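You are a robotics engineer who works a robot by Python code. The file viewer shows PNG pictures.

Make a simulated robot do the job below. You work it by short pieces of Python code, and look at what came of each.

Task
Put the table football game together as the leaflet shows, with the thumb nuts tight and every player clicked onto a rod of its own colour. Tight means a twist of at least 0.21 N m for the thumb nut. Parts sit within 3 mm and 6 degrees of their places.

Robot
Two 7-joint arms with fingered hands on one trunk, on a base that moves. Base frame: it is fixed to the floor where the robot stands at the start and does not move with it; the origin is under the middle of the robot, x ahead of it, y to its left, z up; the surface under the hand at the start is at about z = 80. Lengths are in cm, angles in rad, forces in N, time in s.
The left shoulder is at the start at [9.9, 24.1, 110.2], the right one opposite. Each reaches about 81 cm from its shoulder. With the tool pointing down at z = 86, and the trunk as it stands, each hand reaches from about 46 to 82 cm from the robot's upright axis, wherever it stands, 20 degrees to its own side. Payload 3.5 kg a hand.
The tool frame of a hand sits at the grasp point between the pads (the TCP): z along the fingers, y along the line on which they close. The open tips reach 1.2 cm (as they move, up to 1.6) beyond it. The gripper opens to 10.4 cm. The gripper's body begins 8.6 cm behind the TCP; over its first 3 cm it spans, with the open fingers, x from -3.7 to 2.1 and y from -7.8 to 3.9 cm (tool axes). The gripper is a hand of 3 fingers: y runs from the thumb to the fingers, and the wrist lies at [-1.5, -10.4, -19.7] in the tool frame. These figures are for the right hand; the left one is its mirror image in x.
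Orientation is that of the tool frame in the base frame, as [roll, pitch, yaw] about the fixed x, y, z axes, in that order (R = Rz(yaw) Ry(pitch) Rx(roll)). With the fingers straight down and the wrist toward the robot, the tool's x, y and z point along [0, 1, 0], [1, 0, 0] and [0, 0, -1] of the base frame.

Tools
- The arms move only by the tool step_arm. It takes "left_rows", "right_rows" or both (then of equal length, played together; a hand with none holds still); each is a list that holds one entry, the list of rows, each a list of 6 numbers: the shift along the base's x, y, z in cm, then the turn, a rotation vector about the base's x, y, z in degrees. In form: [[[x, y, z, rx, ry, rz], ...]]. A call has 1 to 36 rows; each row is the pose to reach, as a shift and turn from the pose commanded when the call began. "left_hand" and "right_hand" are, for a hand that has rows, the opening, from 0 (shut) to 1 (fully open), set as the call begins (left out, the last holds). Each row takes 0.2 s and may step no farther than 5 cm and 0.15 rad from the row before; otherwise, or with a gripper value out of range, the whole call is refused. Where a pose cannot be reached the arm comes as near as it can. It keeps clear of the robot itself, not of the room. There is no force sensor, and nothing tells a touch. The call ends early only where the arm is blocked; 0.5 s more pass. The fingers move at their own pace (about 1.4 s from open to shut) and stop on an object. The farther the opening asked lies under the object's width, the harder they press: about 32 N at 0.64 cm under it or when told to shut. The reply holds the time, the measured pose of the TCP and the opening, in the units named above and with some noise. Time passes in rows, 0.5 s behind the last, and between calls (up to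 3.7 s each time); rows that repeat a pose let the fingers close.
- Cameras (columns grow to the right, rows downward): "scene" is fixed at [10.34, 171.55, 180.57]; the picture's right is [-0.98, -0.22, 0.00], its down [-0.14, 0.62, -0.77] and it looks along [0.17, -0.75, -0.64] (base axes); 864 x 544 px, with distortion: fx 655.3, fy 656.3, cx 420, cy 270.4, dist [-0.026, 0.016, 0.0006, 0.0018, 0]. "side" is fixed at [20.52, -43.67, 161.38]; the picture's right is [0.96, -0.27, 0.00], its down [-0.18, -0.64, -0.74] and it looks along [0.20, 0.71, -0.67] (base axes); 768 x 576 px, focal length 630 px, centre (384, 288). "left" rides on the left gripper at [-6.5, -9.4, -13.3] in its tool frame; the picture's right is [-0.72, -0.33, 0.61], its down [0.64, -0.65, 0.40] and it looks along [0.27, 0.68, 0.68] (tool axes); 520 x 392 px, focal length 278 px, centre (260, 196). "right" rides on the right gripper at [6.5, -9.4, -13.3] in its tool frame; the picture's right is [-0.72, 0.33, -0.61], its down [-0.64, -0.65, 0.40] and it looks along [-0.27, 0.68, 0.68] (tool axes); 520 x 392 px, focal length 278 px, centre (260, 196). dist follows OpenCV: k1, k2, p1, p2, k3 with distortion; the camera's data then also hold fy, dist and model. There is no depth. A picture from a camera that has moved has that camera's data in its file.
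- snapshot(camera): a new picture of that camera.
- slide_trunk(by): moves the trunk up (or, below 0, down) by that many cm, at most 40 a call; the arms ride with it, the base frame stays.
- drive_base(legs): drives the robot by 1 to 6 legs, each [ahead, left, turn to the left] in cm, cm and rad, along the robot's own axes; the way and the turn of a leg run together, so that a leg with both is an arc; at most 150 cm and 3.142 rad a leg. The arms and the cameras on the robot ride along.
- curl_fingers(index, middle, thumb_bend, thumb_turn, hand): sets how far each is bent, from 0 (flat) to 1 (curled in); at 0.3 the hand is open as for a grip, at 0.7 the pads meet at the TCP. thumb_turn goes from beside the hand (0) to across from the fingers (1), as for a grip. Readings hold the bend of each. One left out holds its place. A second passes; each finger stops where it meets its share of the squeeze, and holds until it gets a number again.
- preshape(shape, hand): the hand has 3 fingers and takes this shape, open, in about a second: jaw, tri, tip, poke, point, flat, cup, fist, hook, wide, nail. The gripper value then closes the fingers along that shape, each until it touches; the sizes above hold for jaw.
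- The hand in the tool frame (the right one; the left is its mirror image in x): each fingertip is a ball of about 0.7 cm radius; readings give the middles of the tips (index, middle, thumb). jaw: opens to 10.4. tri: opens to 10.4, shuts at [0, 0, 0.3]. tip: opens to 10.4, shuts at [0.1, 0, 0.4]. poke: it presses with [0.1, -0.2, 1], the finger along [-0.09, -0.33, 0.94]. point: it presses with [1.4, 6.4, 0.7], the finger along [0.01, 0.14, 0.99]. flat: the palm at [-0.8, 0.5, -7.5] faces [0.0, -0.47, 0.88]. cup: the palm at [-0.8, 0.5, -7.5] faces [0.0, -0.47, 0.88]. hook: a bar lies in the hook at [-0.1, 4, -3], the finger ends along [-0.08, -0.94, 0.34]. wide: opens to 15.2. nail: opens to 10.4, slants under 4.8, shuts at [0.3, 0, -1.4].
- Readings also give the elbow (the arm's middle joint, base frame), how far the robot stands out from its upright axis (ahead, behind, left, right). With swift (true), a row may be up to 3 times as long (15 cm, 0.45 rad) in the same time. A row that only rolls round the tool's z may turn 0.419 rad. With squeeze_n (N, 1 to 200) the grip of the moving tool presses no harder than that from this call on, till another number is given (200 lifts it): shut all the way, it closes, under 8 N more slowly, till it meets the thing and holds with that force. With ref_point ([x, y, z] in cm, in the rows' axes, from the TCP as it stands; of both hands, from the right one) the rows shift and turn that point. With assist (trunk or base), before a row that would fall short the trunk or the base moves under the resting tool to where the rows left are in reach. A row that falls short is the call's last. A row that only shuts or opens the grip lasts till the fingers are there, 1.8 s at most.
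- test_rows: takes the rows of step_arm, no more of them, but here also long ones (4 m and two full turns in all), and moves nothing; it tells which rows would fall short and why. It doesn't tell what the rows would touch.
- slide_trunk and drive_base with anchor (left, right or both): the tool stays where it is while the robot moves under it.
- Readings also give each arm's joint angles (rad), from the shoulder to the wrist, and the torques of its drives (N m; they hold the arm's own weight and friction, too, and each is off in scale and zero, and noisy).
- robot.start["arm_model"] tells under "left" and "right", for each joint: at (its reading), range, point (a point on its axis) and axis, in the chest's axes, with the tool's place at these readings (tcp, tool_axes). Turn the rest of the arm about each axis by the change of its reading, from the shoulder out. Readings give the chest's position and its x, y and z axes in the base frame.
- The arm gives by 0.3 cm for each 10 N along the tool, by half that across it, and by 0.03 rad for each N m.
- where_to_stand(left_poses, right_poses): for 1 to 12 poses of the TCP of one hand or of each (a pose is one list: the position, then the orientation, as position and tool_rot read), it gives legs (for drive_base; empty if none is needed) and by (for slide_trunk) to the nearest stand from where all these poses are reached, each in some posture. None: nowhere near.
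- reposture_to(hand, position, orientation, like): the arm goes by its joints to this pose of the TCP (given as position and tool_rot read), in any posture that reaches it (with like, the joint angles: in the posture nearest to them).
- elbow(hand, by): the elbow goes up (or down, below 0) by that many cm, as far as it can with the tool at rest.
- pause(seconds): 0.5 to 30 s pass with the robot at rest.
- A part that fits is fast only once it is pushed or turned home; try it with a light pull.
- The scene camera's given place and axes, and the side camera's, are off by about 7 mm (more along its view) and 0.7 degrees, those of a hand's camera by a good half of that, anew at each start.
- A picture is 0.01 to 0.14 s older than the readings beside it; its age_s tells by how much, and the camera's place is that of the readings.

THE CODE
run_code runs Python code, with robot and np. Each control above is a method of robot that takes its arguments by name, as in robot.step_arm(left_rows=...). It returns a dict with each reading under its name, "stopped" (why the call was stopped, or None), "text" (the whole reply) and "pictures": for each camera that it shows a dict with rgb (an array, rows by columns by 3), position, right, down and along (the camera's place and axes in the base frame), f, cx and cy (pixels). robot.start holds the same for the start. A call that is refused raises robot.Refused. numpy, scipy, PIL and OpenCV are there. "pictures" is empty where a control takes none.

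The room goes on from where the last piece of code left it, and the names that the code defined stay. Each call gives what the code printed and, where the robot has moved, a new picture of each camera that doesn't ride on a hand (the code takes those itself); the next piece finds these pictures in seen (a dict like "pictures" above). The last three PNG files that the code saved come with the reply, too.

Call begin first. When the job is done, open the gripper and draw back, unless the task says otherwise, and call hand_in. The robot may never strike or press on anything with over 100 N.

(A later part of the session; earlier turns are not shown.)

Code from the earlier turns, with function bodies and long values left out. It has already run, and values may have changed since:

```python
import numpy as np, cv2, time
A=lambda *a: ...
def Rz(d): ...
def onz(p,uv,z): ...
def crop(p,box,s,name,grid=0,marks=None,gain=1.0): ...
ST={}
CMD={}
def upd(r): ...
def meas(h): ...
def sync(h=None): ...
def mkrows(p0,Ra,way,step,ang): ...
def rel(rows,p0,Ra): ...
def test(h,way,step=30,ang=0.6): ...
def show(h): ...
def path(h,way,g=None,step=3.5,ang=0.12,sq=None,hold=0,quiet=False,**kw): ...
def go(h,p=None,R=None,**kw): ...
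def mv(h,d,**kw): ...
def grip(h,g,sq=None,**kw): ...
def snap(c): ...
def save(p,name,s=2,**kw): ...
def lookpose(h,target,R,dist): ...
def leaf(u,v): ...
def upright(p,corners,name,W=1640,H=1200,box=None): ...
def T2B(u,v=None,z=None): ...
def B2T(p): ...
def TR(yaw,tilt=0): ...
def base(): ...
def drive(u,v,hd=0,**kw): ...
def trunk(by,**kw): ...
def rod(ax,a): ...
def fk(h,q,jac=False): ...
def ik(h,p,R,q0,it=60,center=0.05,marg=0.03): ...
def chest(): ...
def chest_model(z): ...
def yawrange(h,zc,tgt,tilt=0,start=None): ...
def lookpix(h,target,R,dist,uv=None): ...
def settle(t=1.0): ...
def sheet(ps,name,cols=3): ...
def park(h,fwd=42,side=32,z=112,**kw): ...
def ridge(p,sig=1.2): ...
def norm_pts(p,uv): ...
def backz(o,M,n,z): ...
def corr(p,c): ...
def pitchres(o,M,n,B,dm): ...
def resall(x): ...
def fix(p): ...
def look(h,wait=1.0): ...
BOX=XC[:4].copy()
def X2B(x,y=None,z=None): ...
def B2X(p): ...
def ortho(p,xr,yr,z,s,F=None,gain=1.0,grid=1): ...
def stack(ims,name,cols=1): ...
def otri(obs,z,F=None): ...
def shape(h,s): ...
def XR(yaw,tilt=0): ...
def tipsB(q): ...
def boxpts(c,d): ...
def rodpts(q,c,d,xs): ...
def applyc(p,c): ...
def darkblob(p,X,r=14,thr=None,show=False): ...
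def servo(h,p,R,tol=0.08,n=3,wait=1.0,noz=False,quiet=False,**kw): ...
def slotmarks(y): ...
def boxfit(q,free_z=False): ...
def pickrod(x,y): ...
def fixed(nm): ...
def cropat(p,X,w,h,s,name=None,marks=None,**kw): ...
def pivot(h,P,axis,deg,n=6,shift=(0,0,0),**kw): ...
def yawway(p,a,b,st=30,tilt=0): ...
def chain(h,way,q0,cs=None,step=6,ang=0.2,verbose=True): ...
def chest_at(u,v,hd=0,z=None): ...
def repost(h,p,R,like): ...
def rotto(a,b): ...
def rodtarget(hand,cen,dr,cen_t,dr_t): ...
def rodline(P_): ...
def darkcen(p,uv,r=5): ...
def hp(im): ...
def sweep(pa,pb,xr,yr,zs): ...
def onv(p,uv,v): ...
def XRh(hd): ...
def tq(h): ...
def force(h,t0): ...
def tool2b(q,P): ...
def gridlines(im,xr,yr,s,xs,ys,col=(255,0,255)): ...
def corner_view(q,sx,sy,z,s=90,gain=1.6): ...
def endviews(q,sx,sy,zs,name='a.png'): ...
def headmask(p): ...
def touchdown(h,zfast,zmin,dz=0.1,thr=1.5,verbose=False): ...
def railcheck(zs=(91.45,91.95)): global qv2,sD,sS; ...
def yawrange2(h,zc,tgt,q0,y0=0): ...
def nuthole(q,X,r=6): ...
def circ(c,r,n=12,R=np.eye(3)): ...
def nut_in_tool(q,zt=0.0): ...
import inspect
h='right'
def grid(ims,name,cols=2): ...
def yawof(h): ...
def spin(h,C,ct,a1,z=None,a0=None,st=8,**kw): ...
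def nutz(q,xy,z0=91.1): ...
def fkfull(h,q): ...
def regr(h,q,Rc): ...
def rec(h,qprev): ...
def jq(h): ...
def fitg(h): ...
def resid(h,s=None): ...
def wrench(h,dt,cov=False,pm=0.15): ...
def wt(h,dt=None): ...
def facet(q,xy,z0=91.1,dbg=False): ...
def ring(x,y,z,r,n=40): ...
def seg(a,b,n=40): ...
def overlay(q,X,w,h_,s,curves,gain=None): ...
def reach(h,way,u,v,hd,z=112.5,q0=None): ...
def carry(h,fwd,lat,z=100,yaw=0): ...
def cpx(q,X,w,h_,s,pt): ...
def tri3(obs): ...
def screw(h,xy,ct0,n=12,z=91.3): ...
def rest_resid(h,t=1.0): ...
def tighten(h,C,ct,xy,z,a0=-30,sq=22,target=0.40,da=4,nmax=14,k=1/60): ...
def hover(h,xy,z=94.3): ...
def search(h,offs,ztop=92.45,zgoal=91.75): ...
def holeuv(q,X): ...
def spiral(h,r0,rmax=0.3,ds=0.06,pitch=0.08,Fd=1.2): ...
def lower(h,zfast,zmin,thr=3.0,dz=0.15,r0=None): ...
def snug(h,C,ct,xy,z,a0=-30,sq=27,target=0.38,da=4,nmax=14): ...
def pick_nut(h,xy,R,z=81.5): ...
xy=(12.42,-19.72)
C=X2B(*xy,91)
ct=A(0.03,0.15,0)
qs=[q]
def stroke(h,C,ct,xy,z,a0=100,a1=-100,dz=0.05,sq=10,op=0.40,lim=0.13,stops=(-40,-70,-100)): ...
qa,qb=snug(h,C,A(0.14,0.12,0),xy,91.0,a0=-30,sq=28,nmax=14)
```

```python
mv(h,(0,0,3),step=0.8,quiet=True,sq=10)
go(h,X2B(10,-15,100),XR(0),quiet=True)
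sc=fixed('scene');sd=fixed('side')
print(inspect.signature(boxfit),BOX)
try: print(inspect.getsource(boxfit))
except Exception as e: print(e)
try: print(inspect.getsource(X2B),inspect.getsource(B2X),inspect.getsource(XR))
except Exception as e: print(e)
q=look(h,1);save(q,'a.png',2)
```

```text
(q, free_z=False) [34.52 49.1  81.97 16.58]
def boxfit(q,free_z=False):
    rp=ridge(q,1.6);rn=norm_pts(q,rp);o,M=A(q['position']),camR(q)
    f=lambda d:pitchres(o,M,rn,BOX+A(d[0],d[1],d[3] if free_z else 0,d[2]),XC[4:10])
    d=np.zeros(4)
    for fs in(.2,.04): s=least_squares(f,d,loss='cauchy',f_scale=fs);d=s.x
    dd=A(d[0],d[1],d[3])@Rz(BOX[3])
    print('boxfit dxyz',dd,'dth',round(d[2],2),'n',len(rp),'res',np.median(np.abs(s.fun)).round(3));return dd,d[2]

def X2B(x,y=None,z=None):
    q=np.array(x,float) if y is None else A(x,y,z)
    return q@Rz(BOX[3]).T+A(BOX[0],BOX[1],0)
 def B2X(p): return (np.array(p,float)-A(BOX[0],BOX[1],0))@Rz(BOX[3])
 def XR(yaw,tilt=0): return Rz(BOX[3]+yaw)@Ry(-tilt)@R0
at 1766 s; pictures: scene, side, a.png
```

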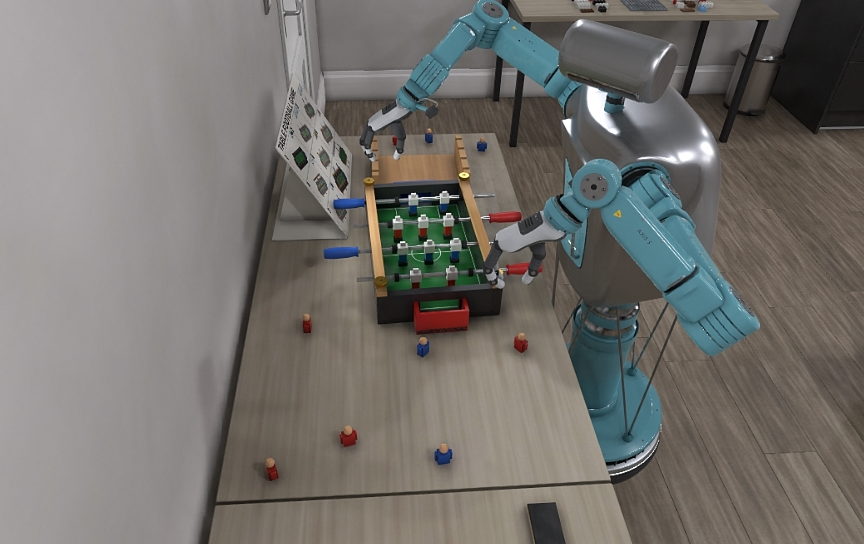

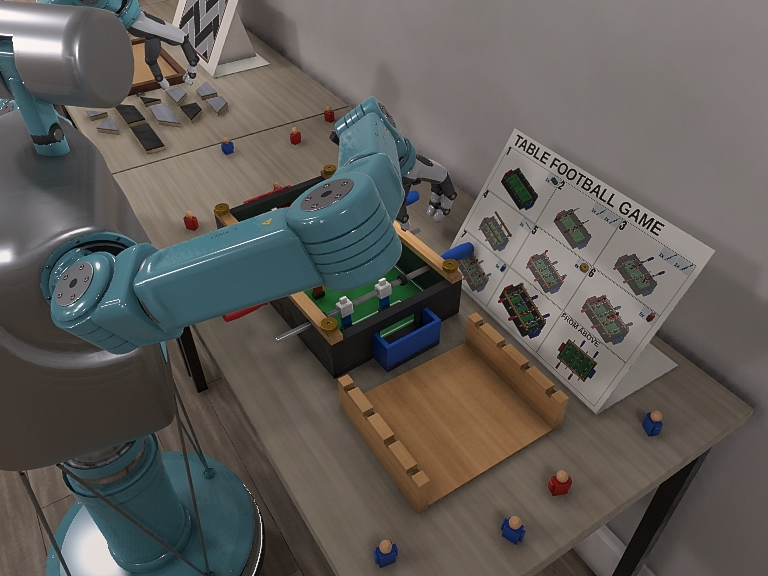

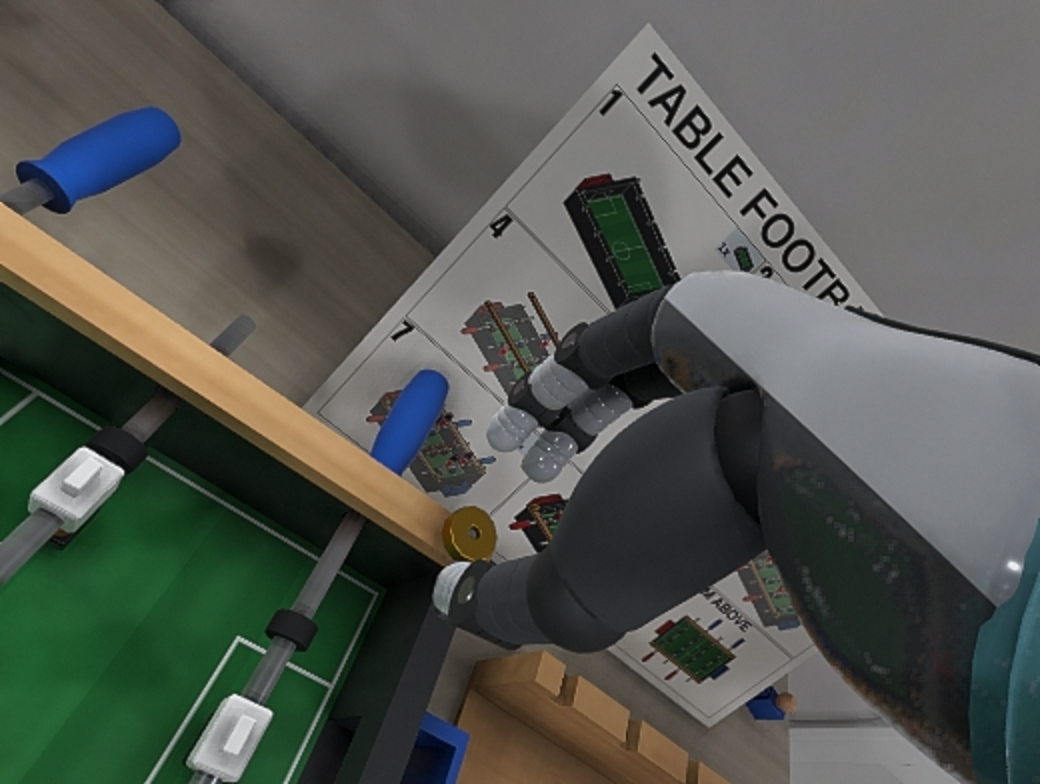

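```python
BOX0=BOX.copy()
def O2B(x,y,z): return A(x,y,z)@Rz(BOX0[3]).T+A(BOX0[0],BOX0[1],0)
def B2O(p): return (np.array(p,float)-A(BOX0[0],BOX0[1],0))@Rz(BOX0[3])
HPB={k:O2B(v[0],v[1],83.6) for k,v in {'r1':(28.26,23.18),'r2':(-16.54,31.5),'r3':(19.14,52.77),'r4':(32.26,58.76),'r5':(5.59,-56.98),'b1':(3.95,31.4),'b2':(2.35,57.71),'b3':(24.31,-57.22),'b4':(-4.64,-58.68),'b5':(-20.25,-52.05)}.items()}
def rebox(q,free_z=False):
    dd,dth=boxfit(q,free_z);v=Rz(BOX[3])@A(dd[0],dd[1],0);BOX[:2]+=v[:2];BOX[3]+=dth
BOX[:2]=O2B(0.9,0.7,0)[:2];BOX[3]=BOX0[3]+3.5
go(h,O2B(10,-6,102),XR(0),quiet=True)
q=look(h,1.2)
rebox(q);rebox(q);boxfit(q,True)
print(BOX,B2O(A(BOX[0],BOX[1],0)),BOX[3]-BOX0[3])
cv=[(ring(sx*12.4,sy*19.8,91.1,1.33,24),'cyan') for sx in(1,-1) for sy in (1,-1)]
im=overlay(q,q['position']+A(q['along'])*10,520,392,2,cv);im.save('a.png')
def yawof(h):
    R=CMD[h][1]; y=Rz(-BOX[3])@R[:,1]; return np.degrees(np.arctan2(y[1],y[0]))
```

```text
boxfit dxyz [-0.07 -0.26  0.  ] dth -0.4 n 347 res 0.016
boxfit dxyz [-0. -0.  0.] dth 0.0 n 347 res 0.016
boxfit dxyz [-0.02  0.    0.16] dth -0.01 n 347 res 0.013
[35.21 49.76 81.97 19.68] [0.85 0.44 0.  ] 3.099430306772735
at 1768 s; pictures: scene, side, a.png
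```

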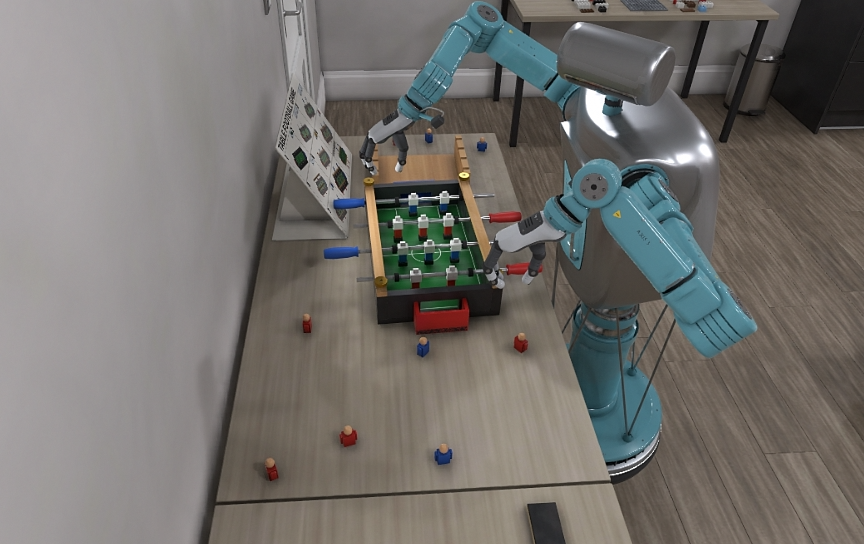

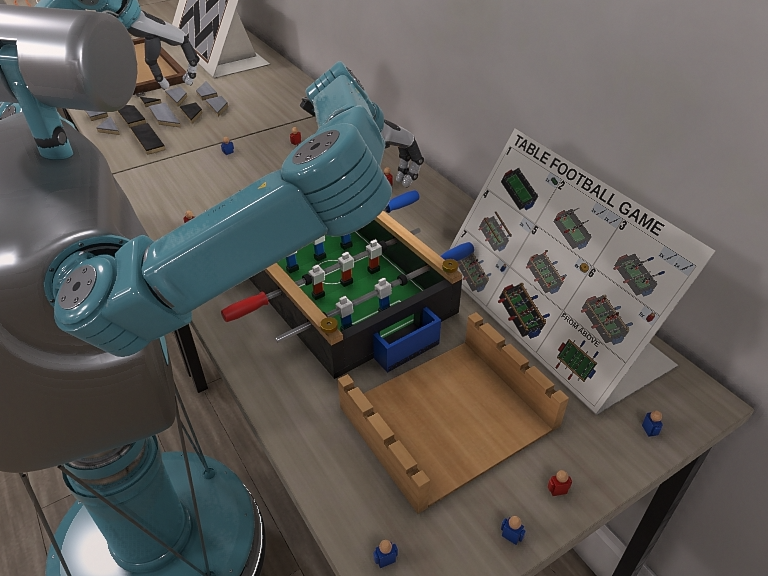

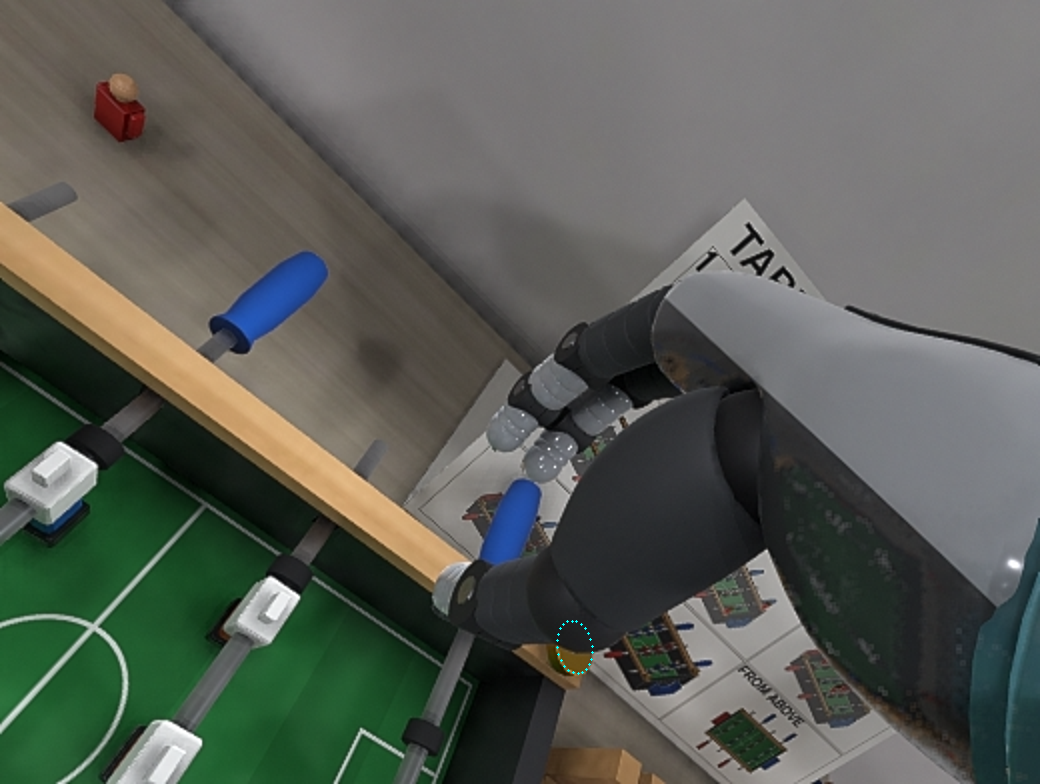

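```python
xy=(12.42,-19.75);C=X2B(*xy,91);ct=A(0,0.1,0)
R=XR(-33);p=C-R@ct;p[2]=95
go(h,p,R,quiet=True);q=look(h,1.2);n_=B2X(onz(q,nuthole(q,X2B(*xy,91.15),8),91.15));print(n_)
xy=tuple(n_[:2]);C=X2B(*xy,91);p=C-R@ct;p[2]=91.05
go(h,p,R,step=1,quiet=True);q=look(h,1.2)
print(nutz(q,xy),facet(q,xy),B2X(q['hand'][0]),nut_in_tool(q,-0.1))
cropat(q,X2B(*xy,91.1),100,90,6,'a.png')
```

```text
[ 12.45 -19.96  91.15]
[ 12.42 -19.97  91.22] (np.float64(17.3), np.float64(0.012), 95, 1.29) [ 12.46 -19.97  91.15] [ 0.03  0.01 -0.1 ]
at 1773 s; pictures: scene, side, a.png
```

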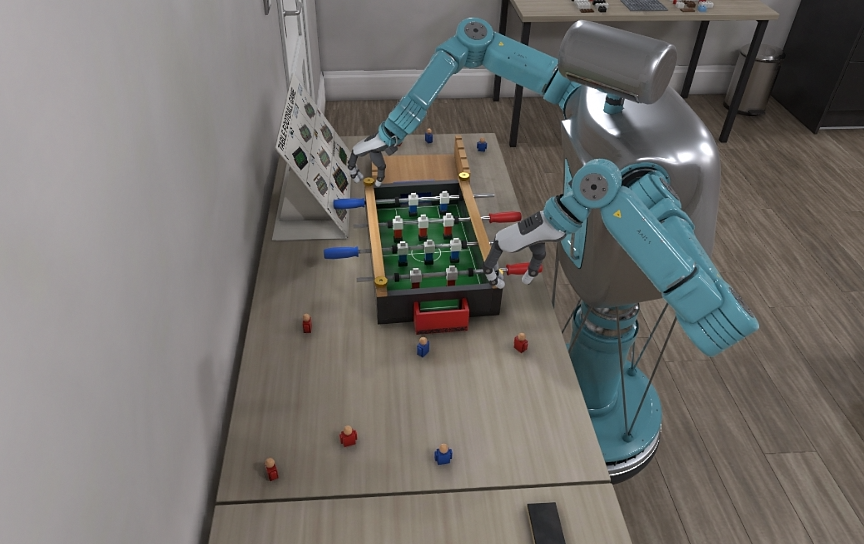

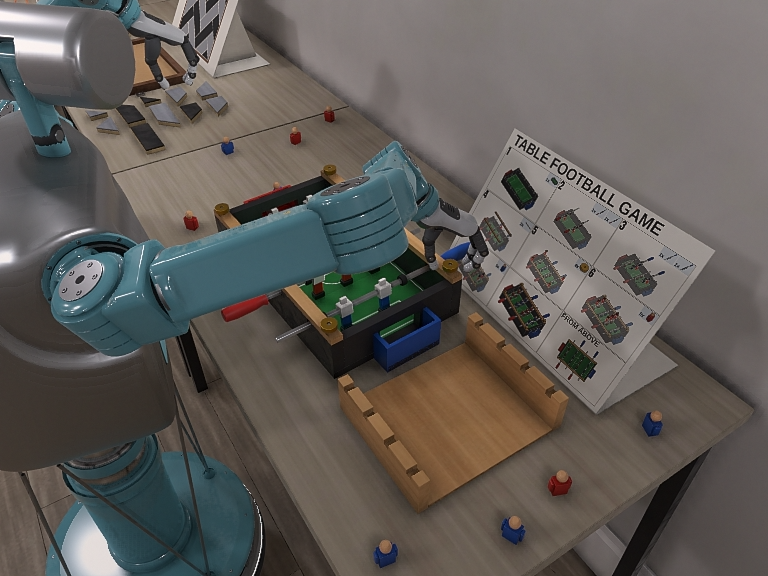

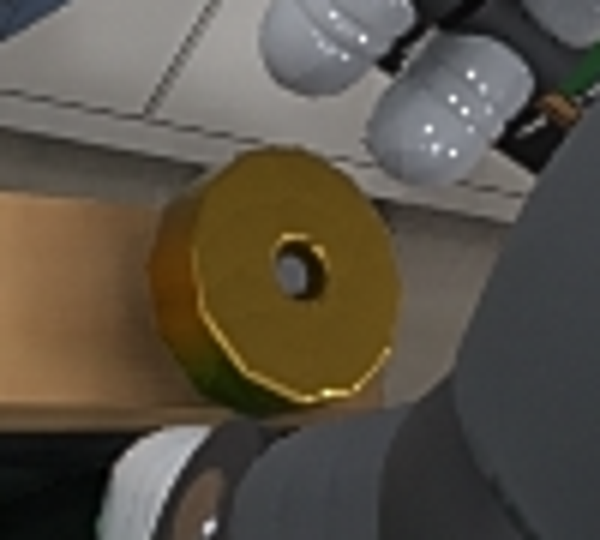

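```python
def snug(h,C,ct,xy,z,a0=-30,sq=20,target=0.36,da=4,nmax=12):
    spin(h,C,ct,a0,z=z)
    r0=rest_resid(h,1.5);qa=look(h,0);fa=facet(qa,xy)
    grip(h,0,sq=sq,hold=2,quiet=True);best=0;a=a0
    for i in range(nmax):
        if i: a-=da;spin(h,C,ct,a)
        settle(0.5)
        rs=resid(h)-r0;w=wt(h,rs);m7=(rs[6]+0.039*w[0])/0.8;mc=w[3]+0.035*w[0];m=min(m7,mc,w[3]);best=max(best,m)
        print(a,w.round(2),rs[4:],'m7 %.2f mc %.2f'%(m7,mc),ST[h+'_gripper_width'],np.array(ST[h+'_fingertips'])[:,0])
        if m>target or (best>0.28 and m<best-0.04) or np.hypot(w[0],w[1])>6 or ST[h+'_gripper_width']<1.45: break
    grip(h,0.4,quiet=True);spin(h,C,ct,a0);qb=look(h,1.5)
    print('best',round(best,2),'last',round(m,2),'facet',fa[0],facet(qb,xy)[0],'zero',wt(h,resid(h)-r0))
    return qa,qb
qa,qb=snug(h,C,A(-0.04,0.12,0),xy,91.0,a0=-33)
grid([cropat(q,X2B(*xy,91.1),80,70,6) for q in (qa,qb)],'a.png',2)
```

```text
-33 [-0.8  -1.9  -0.38  0.05] [-0.24  0.15  0.14] m7 0.14 mc 0.03 1.88 [ 0.94 -0.88 -0.1 ]
-37 [-0.12 -2.74  0.31  0.08] [-0.35 -0.05  0.15] m7 0.18 mc 0.07 1.78 [ 0.82 -0.88 -0.27]
-41 [ 1.27 -2.13  0.05  0.14] [-0.14 -0.38  0.14] m7 0.24 mc 0.19 1.79 [ 0.94 -0.87 -0.09]
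-45 [ 4.11 -1.49  0.84  0.07] [ 0.03 -0.96 -0.05] m7 0.14 mc 0.21 1.75 [ 0.93 -0.87  0.28]
-49 [ 4.99 -1.43  0.29  0.02] [ 0.18 -1.04 -0.09] m7 0.13 mc 0.19 1.85 [ 0.96 -0.88  0.13]
-53 [ 4.64 -2.03 -0.01 -0.03] [ 0.12 -1.02 -0.14] m7 0.05 mc 0.14 1.79 [ 1.03 -0.76 -0.03]
-57 [ 6.02 -1.66  0.79 -0.02] [ 0.25 -1.2  -0.1 ] m7 0.17 mc 0.20 1.77 [ 1.   -1.03 -0.06]
best 0.14 last -0.02 facet 17.2 15.0 zero [ 0.01 -0.1  -0.19 -0.  ]
at 1789 s; pictures: scene, side, a.png
```

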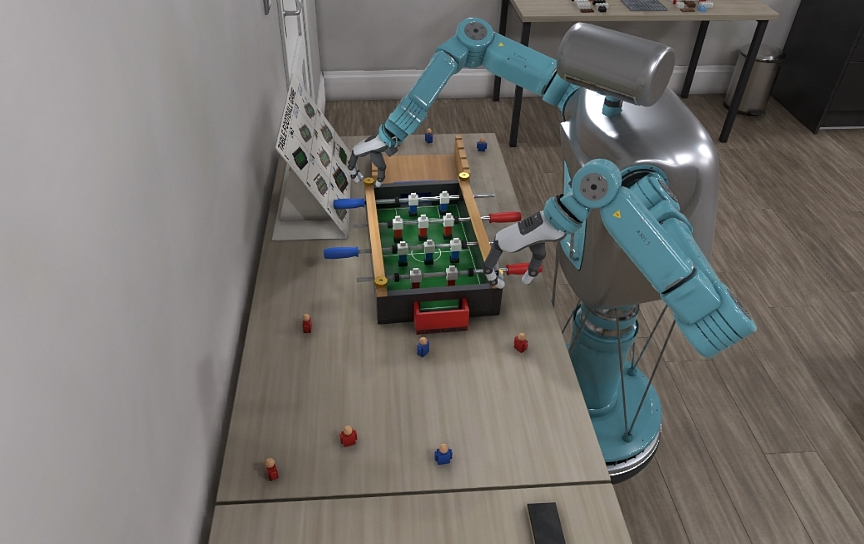

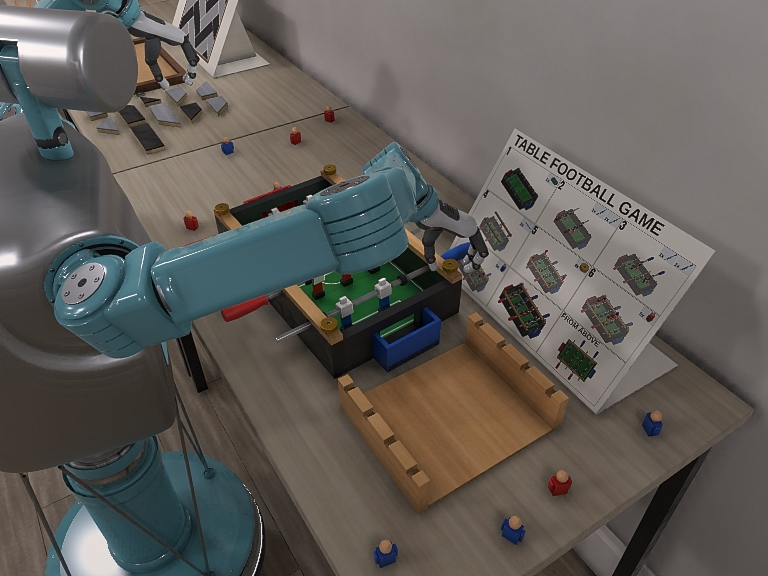

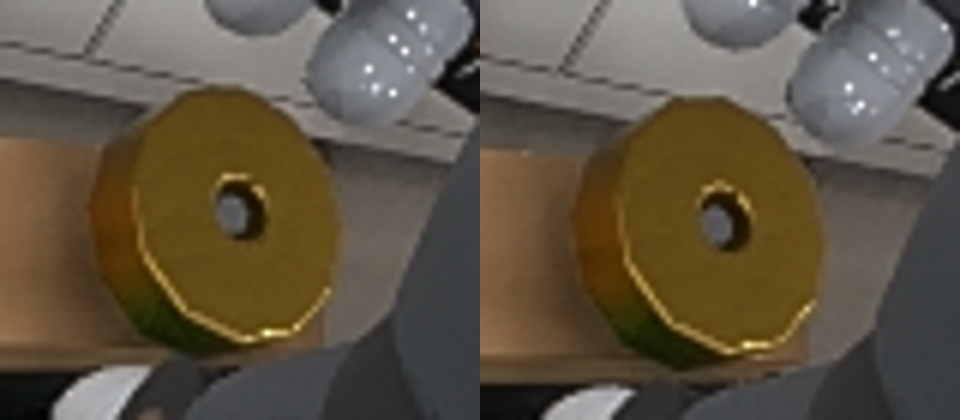

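```python
qa,qb=snug(h,C,A(0.05,0.12,0),xy,91.0,a0=-45,sq=24,da=3,nmax=14)
grid([cropat(q,X2B(*xy,91.1),80,70,6) for q in (qa,qb)],'a.png',2)
```

```text
-45 [ 1.97  0.85  0.08 -0.06] [ 0.22 -0.34 -0.14] m7 -0.08 mc 0.01 1.74 [ 0.9  -0.92  0.09]
-48 [ 2.14  1.7  -0.26 -0.07] [ 0.31 -0.24 -0.09] m7 -0.00 mc 0.01 1.67 [ 1.04 -1.    0.03]
-51 [ 2.04  1.9  -0.38 -0.07] [ 0.37 -0.15 -0.06] m7 0.02 mc 0.01 1.62 [ 0.89 -0.68 -0.13]
-54 [ 1.    1.07 -0.22  0.05] [ 0.28 -0.06  0.05] m7 0.11 mc 0.08 1.59 [ 0.89 -0.68 -0.12]
-57 [3.22 2.16 0.04 0.11] [ 0.64 -0.55 -0.07] m7 0.07 mc 0.22 1.6 [ 0.89 -0.99 -0.06]
-60 [-0.02  1.57 -0.24  0.12] [0.24 0.16 0.15] m7 0.19 mc 0.12 1.55 [ 1.   -0.77  0.  ]
-63 [ 0.48  1.07 -0.34  0.17] [ 0.28 -0.01  0.15] m7 0.21 mc 0.19 1.55 [ 1.   -0.77  0.  ]
-66 [ 1.68  1.6  -0.46  0.16] [ 0.51 -0.13  0.12] m7 0.23 mc 0.22 1.6 [ 1.   -0.88 -0.03]
-69 [-0.5   0.04  2.53  0.35] [-0.14 -0.15  0.34] m7 0.40 mc 0.34 1.58 [ 1.   -0.88 -0.04]
-72 [1.83 1.19 2.2  0.27] [ 0.26 -0.43  0.18] m7 0.31 mc 0.33 1.58 [ 1.   -0.88 -0.04]
best 0.34 last 0.27 facet 14.7 12.0 zero [ 0.08 -0.06  0.16 -0.01]
at 1808 s; pictures: scene, side, a.png
```

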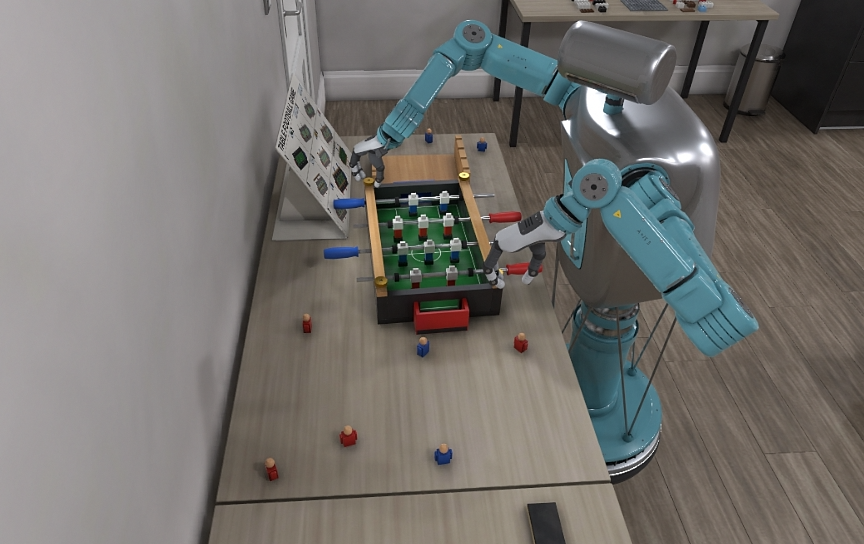

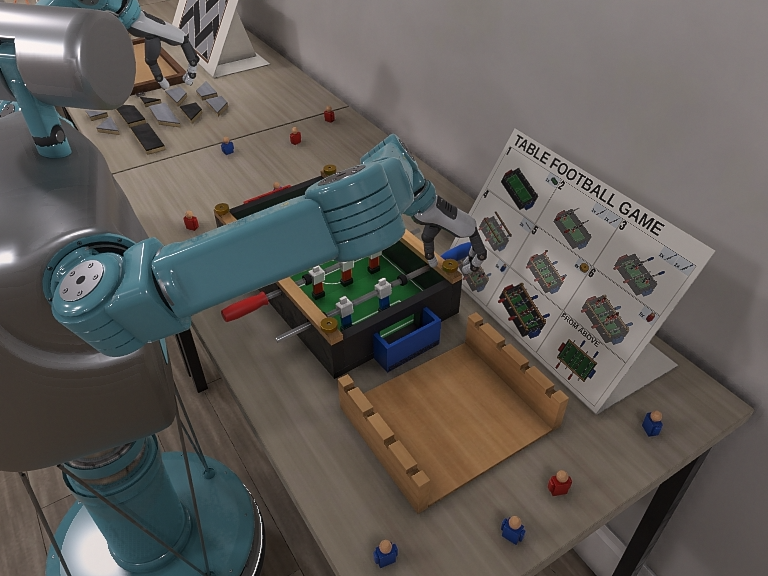

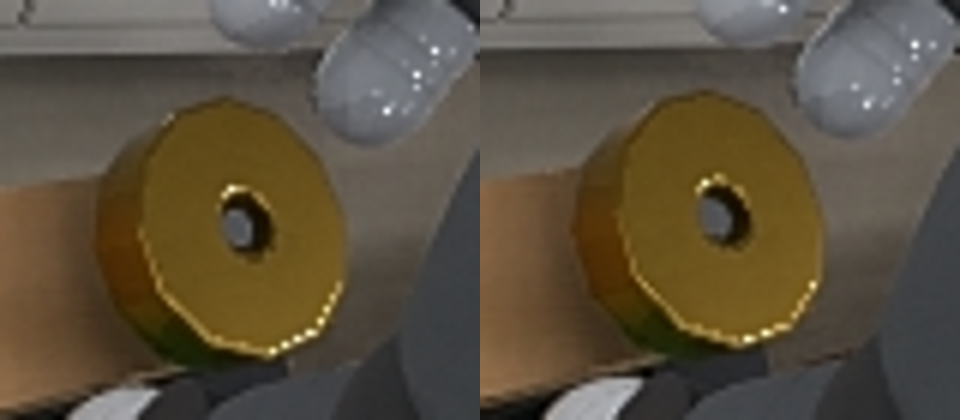

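```python
mv(h,(0,0,4),quiet=True,sq=12)
R=XR(0);p=X2B(12.35,-10,94)
go(h,p,R,quiet=True,g=0.42)
q=servo(h,X2B(12.35,-10,89.45),R,step=1,n=2)
cropat(q,tool2b(q,(0,0,0)),220,180,4,'a.png')
```

```text
right servo at [ 12.44 -10.    89.4 ] err [ 0.09  0.03 -0.05] [ 0.39 -0.18 -0.33] w 4.43 q [2.089, 0.433, -2.07, 1.646, 1.15, -0.955, 1.386]
at 1816 s; pictures: scene, side, a.png
```

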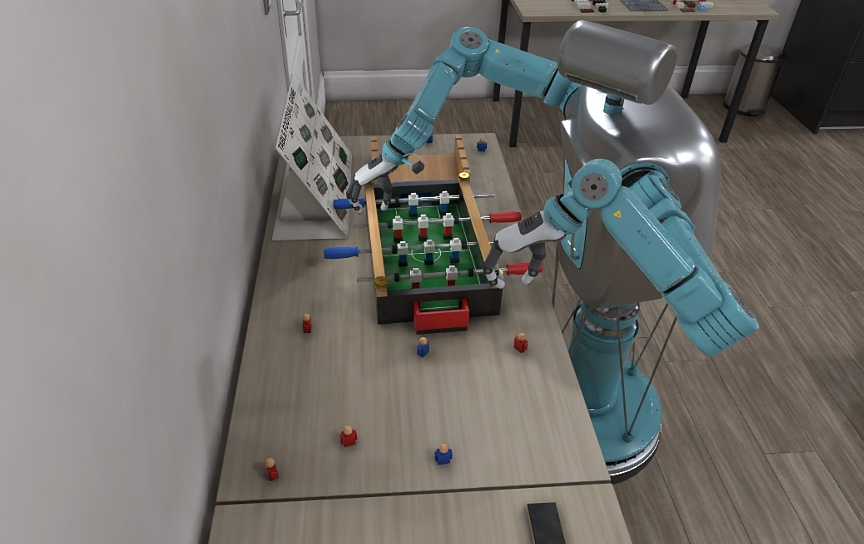

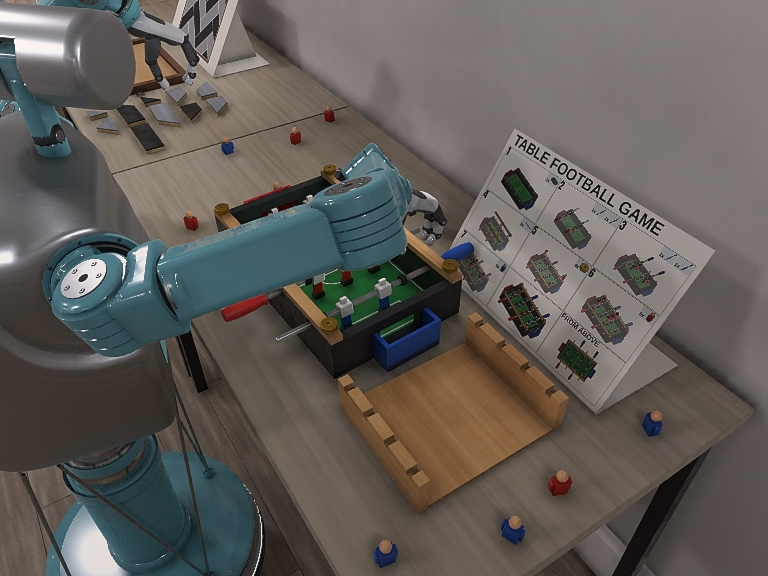

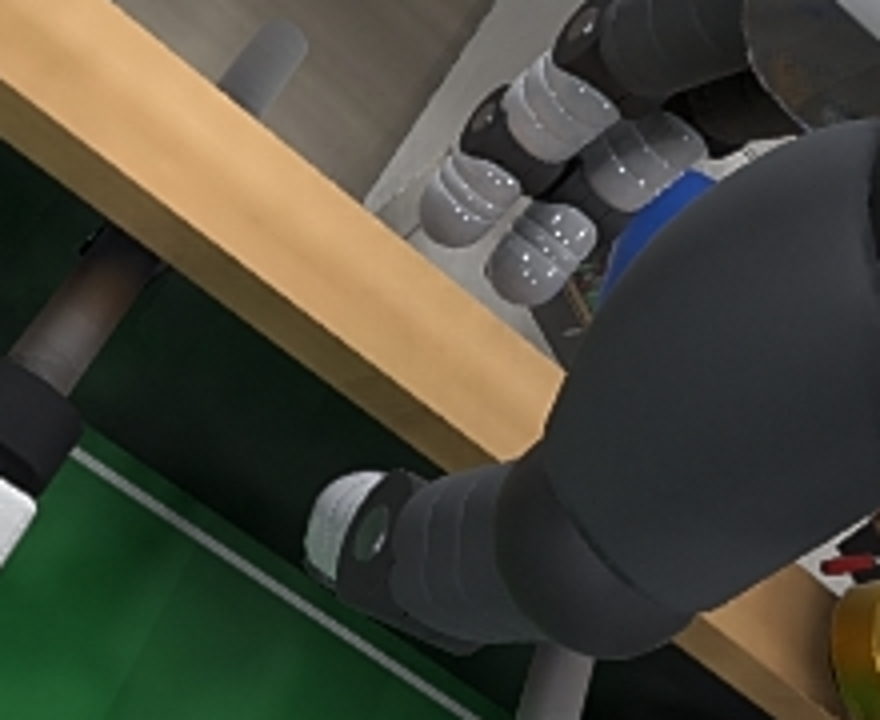

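```python
r0=rest_resid(h)
grip(h,0,sq=12,hold=2,quiet=True)
P0=X2B(0,22,0);p0,Ra=CMD[h]
for k in range(1,6):
    Q=Rz(-1.02*k);p=P0+Q@(p0-P0)
    go(h,p,Q@Ra,step=0.3,quiet=True);w=wrench(h,resid(h)-r0);print(k,w[:3]@Rz(BOX[3]),ST[h+'_gripper_width'])
    if np.linalg.norm(w[:3])>20:break
grip(h,0.42,quiet=True)
mv(h,(0,0,4),quiet=True)
BOX[:2]=(P0+Q@(A(BOX[0],BOX[1],0)-P0))[:2];BOX[3]-=1.02*k
go(h,X2B(8,-6,102),XR(0),quiet=True)
q=look(h,1.2)
rebox(q);rebox(q);boxfit(q,True)
print(BOX,B2O(A(BOX[0],BOX[1],0)),BOX[3]-BOX0[3])
save(q,'a.png',2)
```

```text
1 [ 9.06  1.95 -1.72] 1.82
2 [15.8   5.57 -2.15] 1.83
3 [19.12  6.03  0.45] 2.0
boxfit dxyz [ 1.03 -0.19  0.  ] dth 2.71 n 442 res 0.024
boxfit dxyz [0. 0. 0.] dth -0.0 n 442 res 0.024
boxfit dxyz [-0.03  0.01  0.15] dth -0.02 n 442 res 0.014
[35.14 49.51 81.97 19.33] [0.71 0.22 0.  ] 2.7500585317947746
at 1827 s; pictures: scene, side, a.png
```

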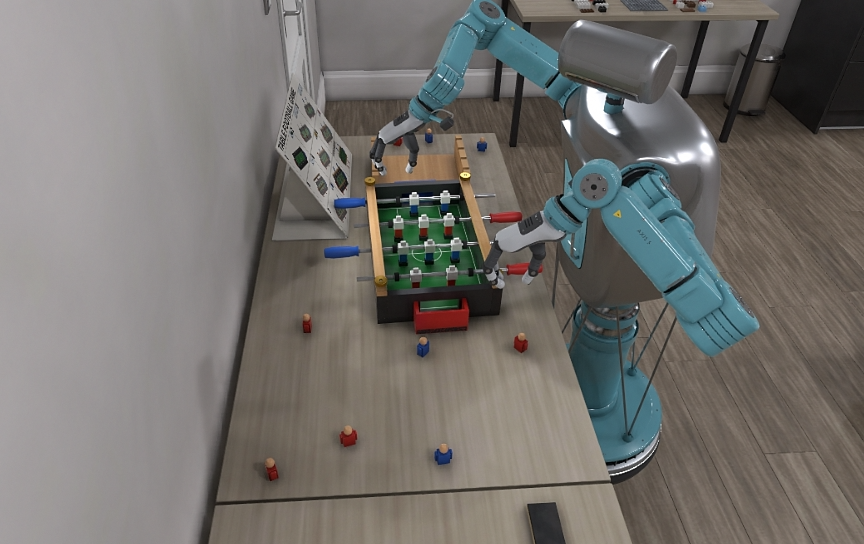

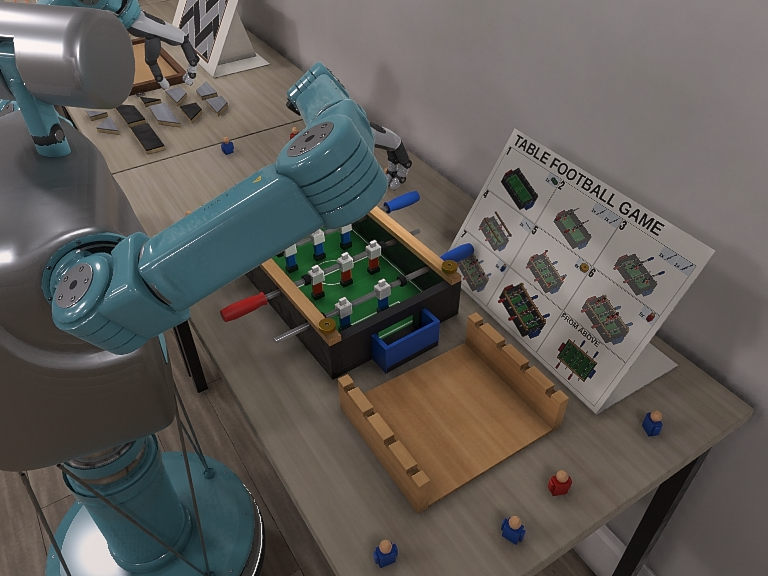

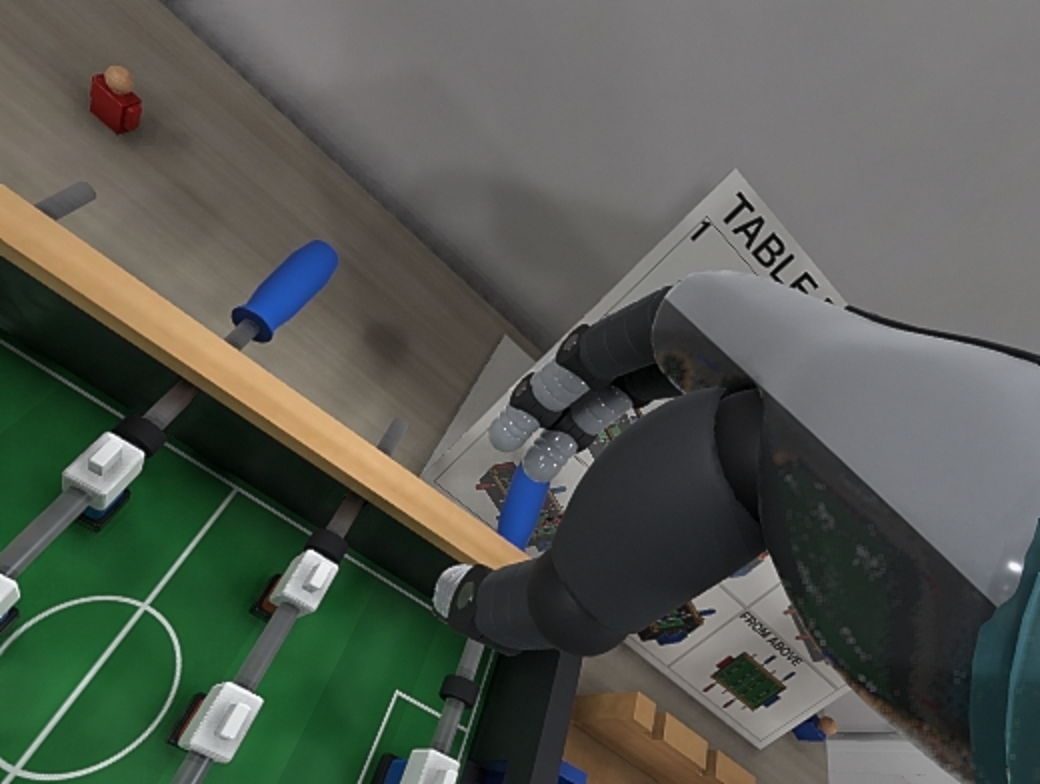

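```python
R=XR(0)
go(h,X2B(12.35,-10,94),R,quiet=True,g=0.42)
q=servo(h,X2B(12.35,-10,89.4),R,step=1,n=2)
r0=rest_resid(h)
grip(h,0,sq=28,hold=2,quiet=True)
P0=X2B(0,22,0);p0,Ra=CMD[h]
for k in range(1,8):
    Q=Rz(-0.9*k);p=P0+Q@(p0-P0)
    go(h,p,Rz(-0.7*k)@Ra,step=0.3,quiet=True);w=wrench(h,resid(h)-r0);print(k,w[:3]@Rz(BOX[3]),ST[h+'_gripper_width'],np.array(ST[h+'_fingertips'])[:,1],B2X(meas(h)[0]))
    if np.linalg.norm(w[:3])>35:break
mv(h,Rz(BOX[3])@A(0.6,0.2,0),step=0.3,quiet=True)
grip(h,0.42,sq=10,quiet=True)
mv(h,(0,0,4),quiet=True)
Q=Rz(-0.9*k+1.6)
BOX[:2]=(P0+Q@(A(BOX[0],BOX[1],0)-P0))[:2];BOX[3]-=0.9*k-1.6
go(h,X2B(8,-6,102),XR(0),quiet=True)
q=look(h,1.2)
rebox(q);rebox(q);boxfit(q,True)
print(BOX,B2O(A(BOX[0],BOX[1],0)),BOX[3]-BOX0[3])
save(q,'a.png',2)
```

```text
right servo at [ 12.34 -10.02  89.36] err [-0.   -0.02 -0.04] [ 0.05  0.21 -0.16] w 4.34 q [2.094, 0.447, -2.056, 1.658, 1.155, -0.972, 1.374]
1 [12.89  4.06 -1.06] 1.23 [ 1.47  1.47 -1.57] [ 12.25 -10.01  89.33]
2 [17.16  2.83 -1.82] 1.23 [ 1.75  1.76 -1.4 ] [ 11.94 -10.37  89.44]
3 [19.58  1.34 -2.09] 1.28 [ 1.83  1.82 -1.3 ] [ 11.45 -10.65  89.33]
4 [21.27 -0.04 -2.19] 1.29 [ 1.76  1.85 -1.19] [ 10.95 -10.92  89.47]
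5 [22.23 -0.59 -0.36] 1.32 [ 1.91  1.85 -1.19] [ 10.64 -11.03  89.49]
6 [20.96 -1.3  -0.07] 1.33 [ 1.91  1.93 -1.09] [ 10.15 -11.29  89.4 ]
7 [21.49 -2.38 -0.37] 1.34 [ 1.91  2.02 -1.09] [  9.59 -11.37  89.52]
boxfit dxyz [ 0.28 -0.35  0.  ] dth 0.87 n 376 res 0.014
boxfit dxyz [0. 0. 0.] dth -0.0 n 376 res 0.014
boxfit dxyz [-0.04  0.01  0.2 ] dth -0.0 n 376 res 0.012
[33.77 48.71 81.97 15.5 ] [-0.83 -0.16  0.  ] -1.0845634441775935
at 1848 s; pictures: scene, side, a.png
```

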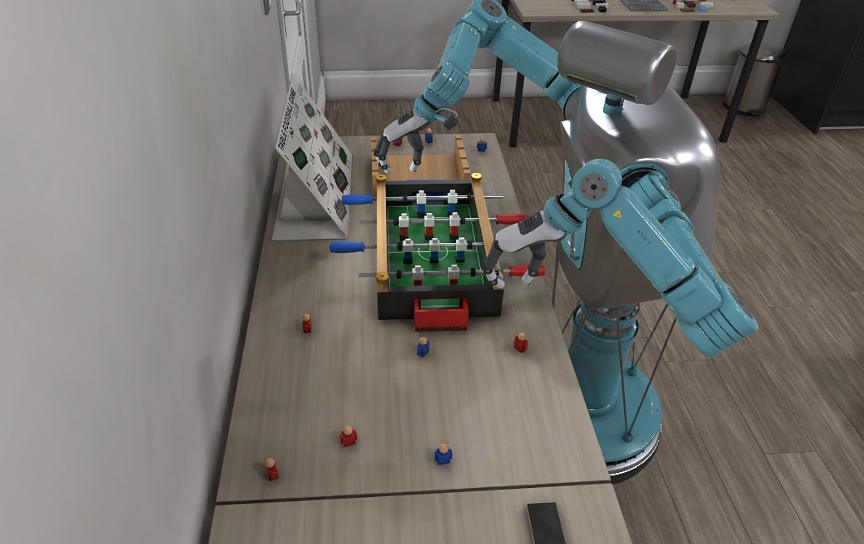

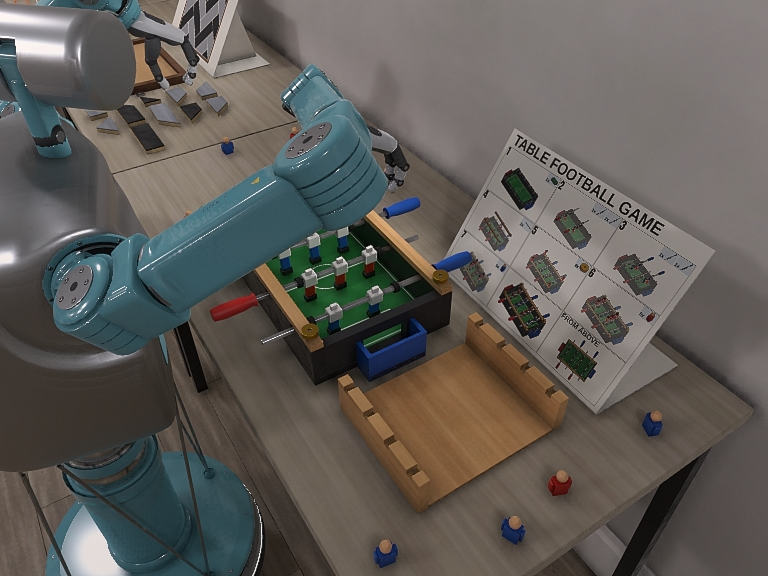

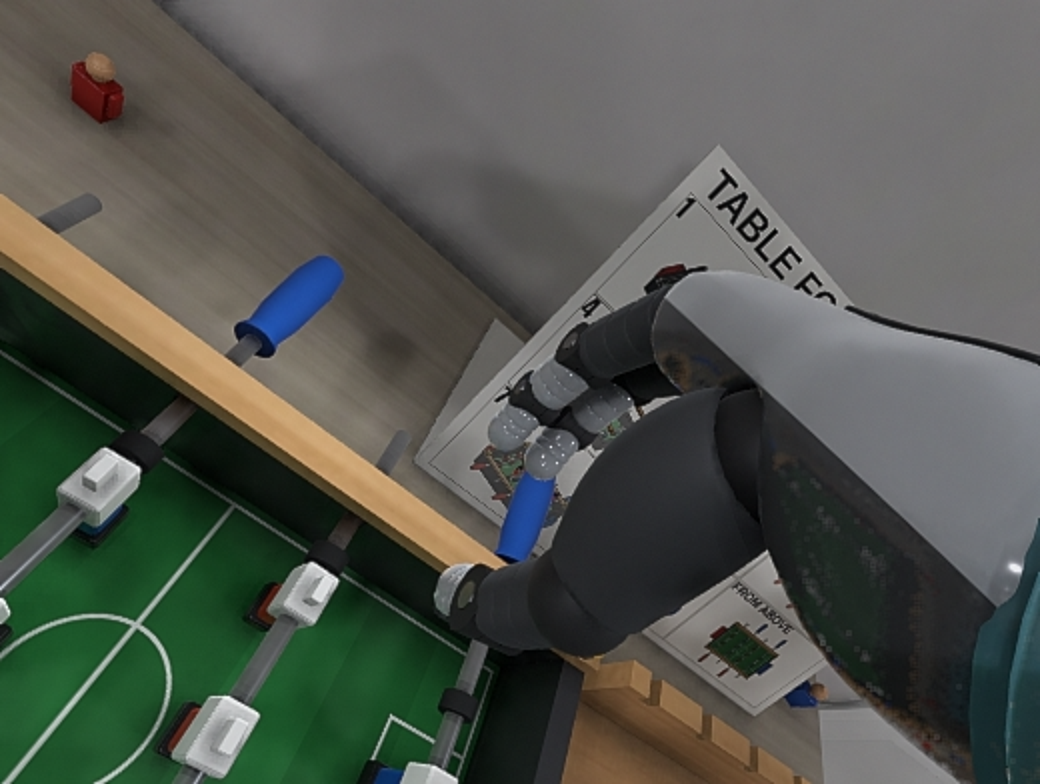

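```python
carry(h,54,-19,z=103)
drive(-22,87,0)
c=HPB['r2'].copy();print(B2X(c))
PV=[]
for yw in (0,70,-70):
    R=XR(yw);p=c.copy();p[2]=86.5;p=p-R@A(-1.5,0,0)
    way=[(p+A(0,0,8),R),(p,R,2)] if yw==0 else yawway(p,yawof(h),yw,10)
    print(test(h,way)[:60]);path(h,way,quiet=True,g=0.5)
    PV.append(look(h,1.2))
grid([cropat(a,c-A(0,0,1.5),90,90,5) for a in PV],'a.png',3)
```

```text
base (array([-21.62,  86.97]), np.float64(0.10225495635928539)) None
[-16.31  31.35  83.6 ]
every row is in reach
right fingertips at the last pose, as 
every row is in reach
right fingertips at the last pose, as 
every row is in reach
right fingertips at the last pose, as
at 1867 s; pictures: scene, side, a.png
```

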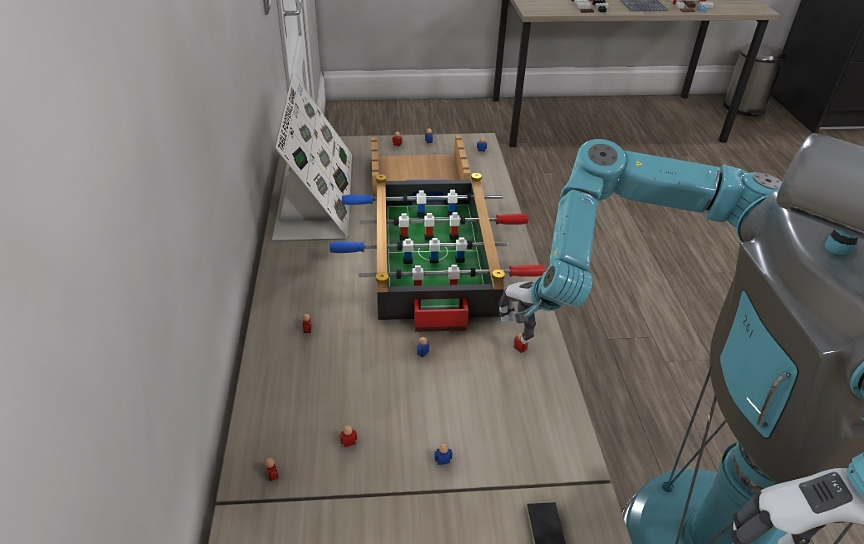

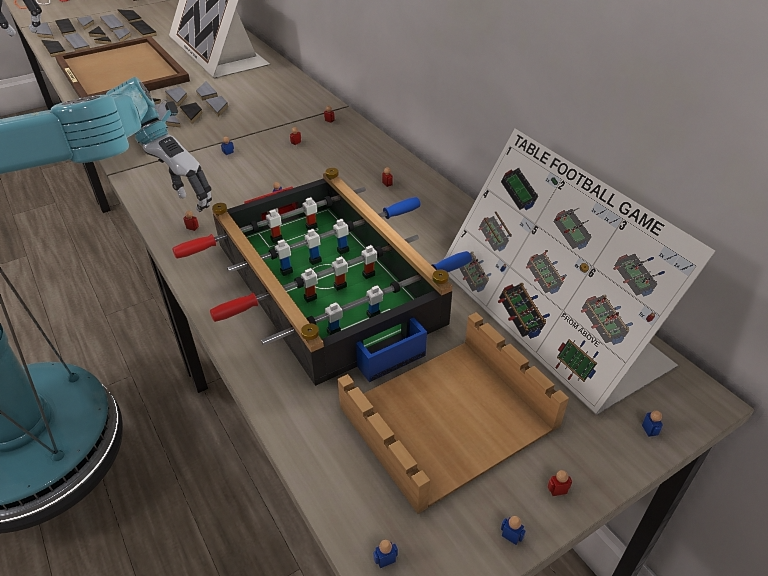

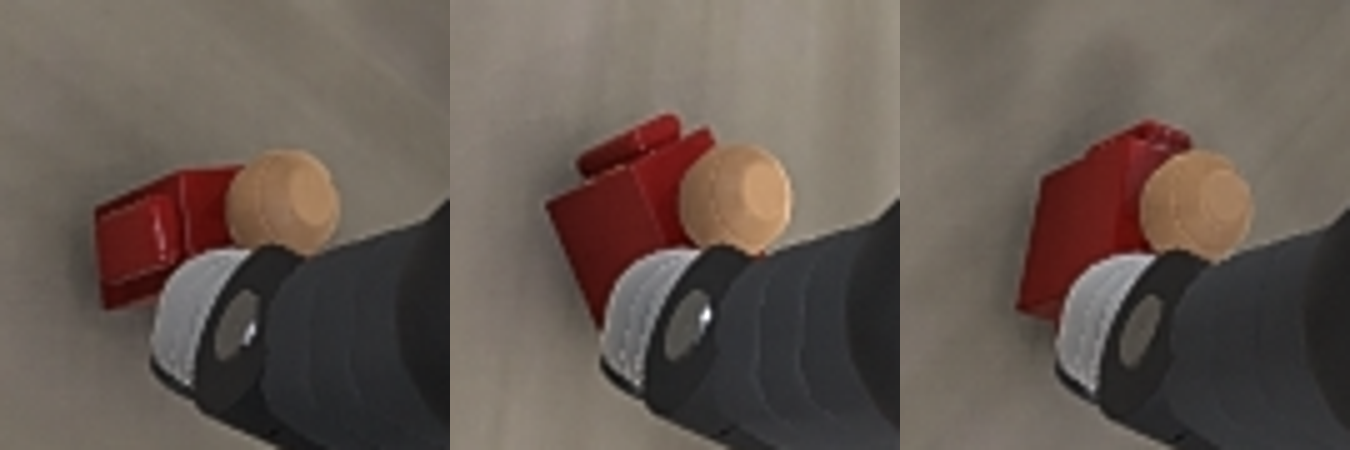

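```python
PV=[]
mv(h,(0,0,2),quiet=True)
ct=A(3.0,1.0,0)
for yw in (-30,30,90):
    spin(h,c,ct,yw,z=87.3 if yw>-30 else 88.5)
    PV.append(look(h,1.2))
grid([cropat(a,c-A(0,0,1.5),64,64,7,gain=1.3) for a in PV],'a.png',3)
```

```text
at 1878 s; pictures: scene, side, a.png
```

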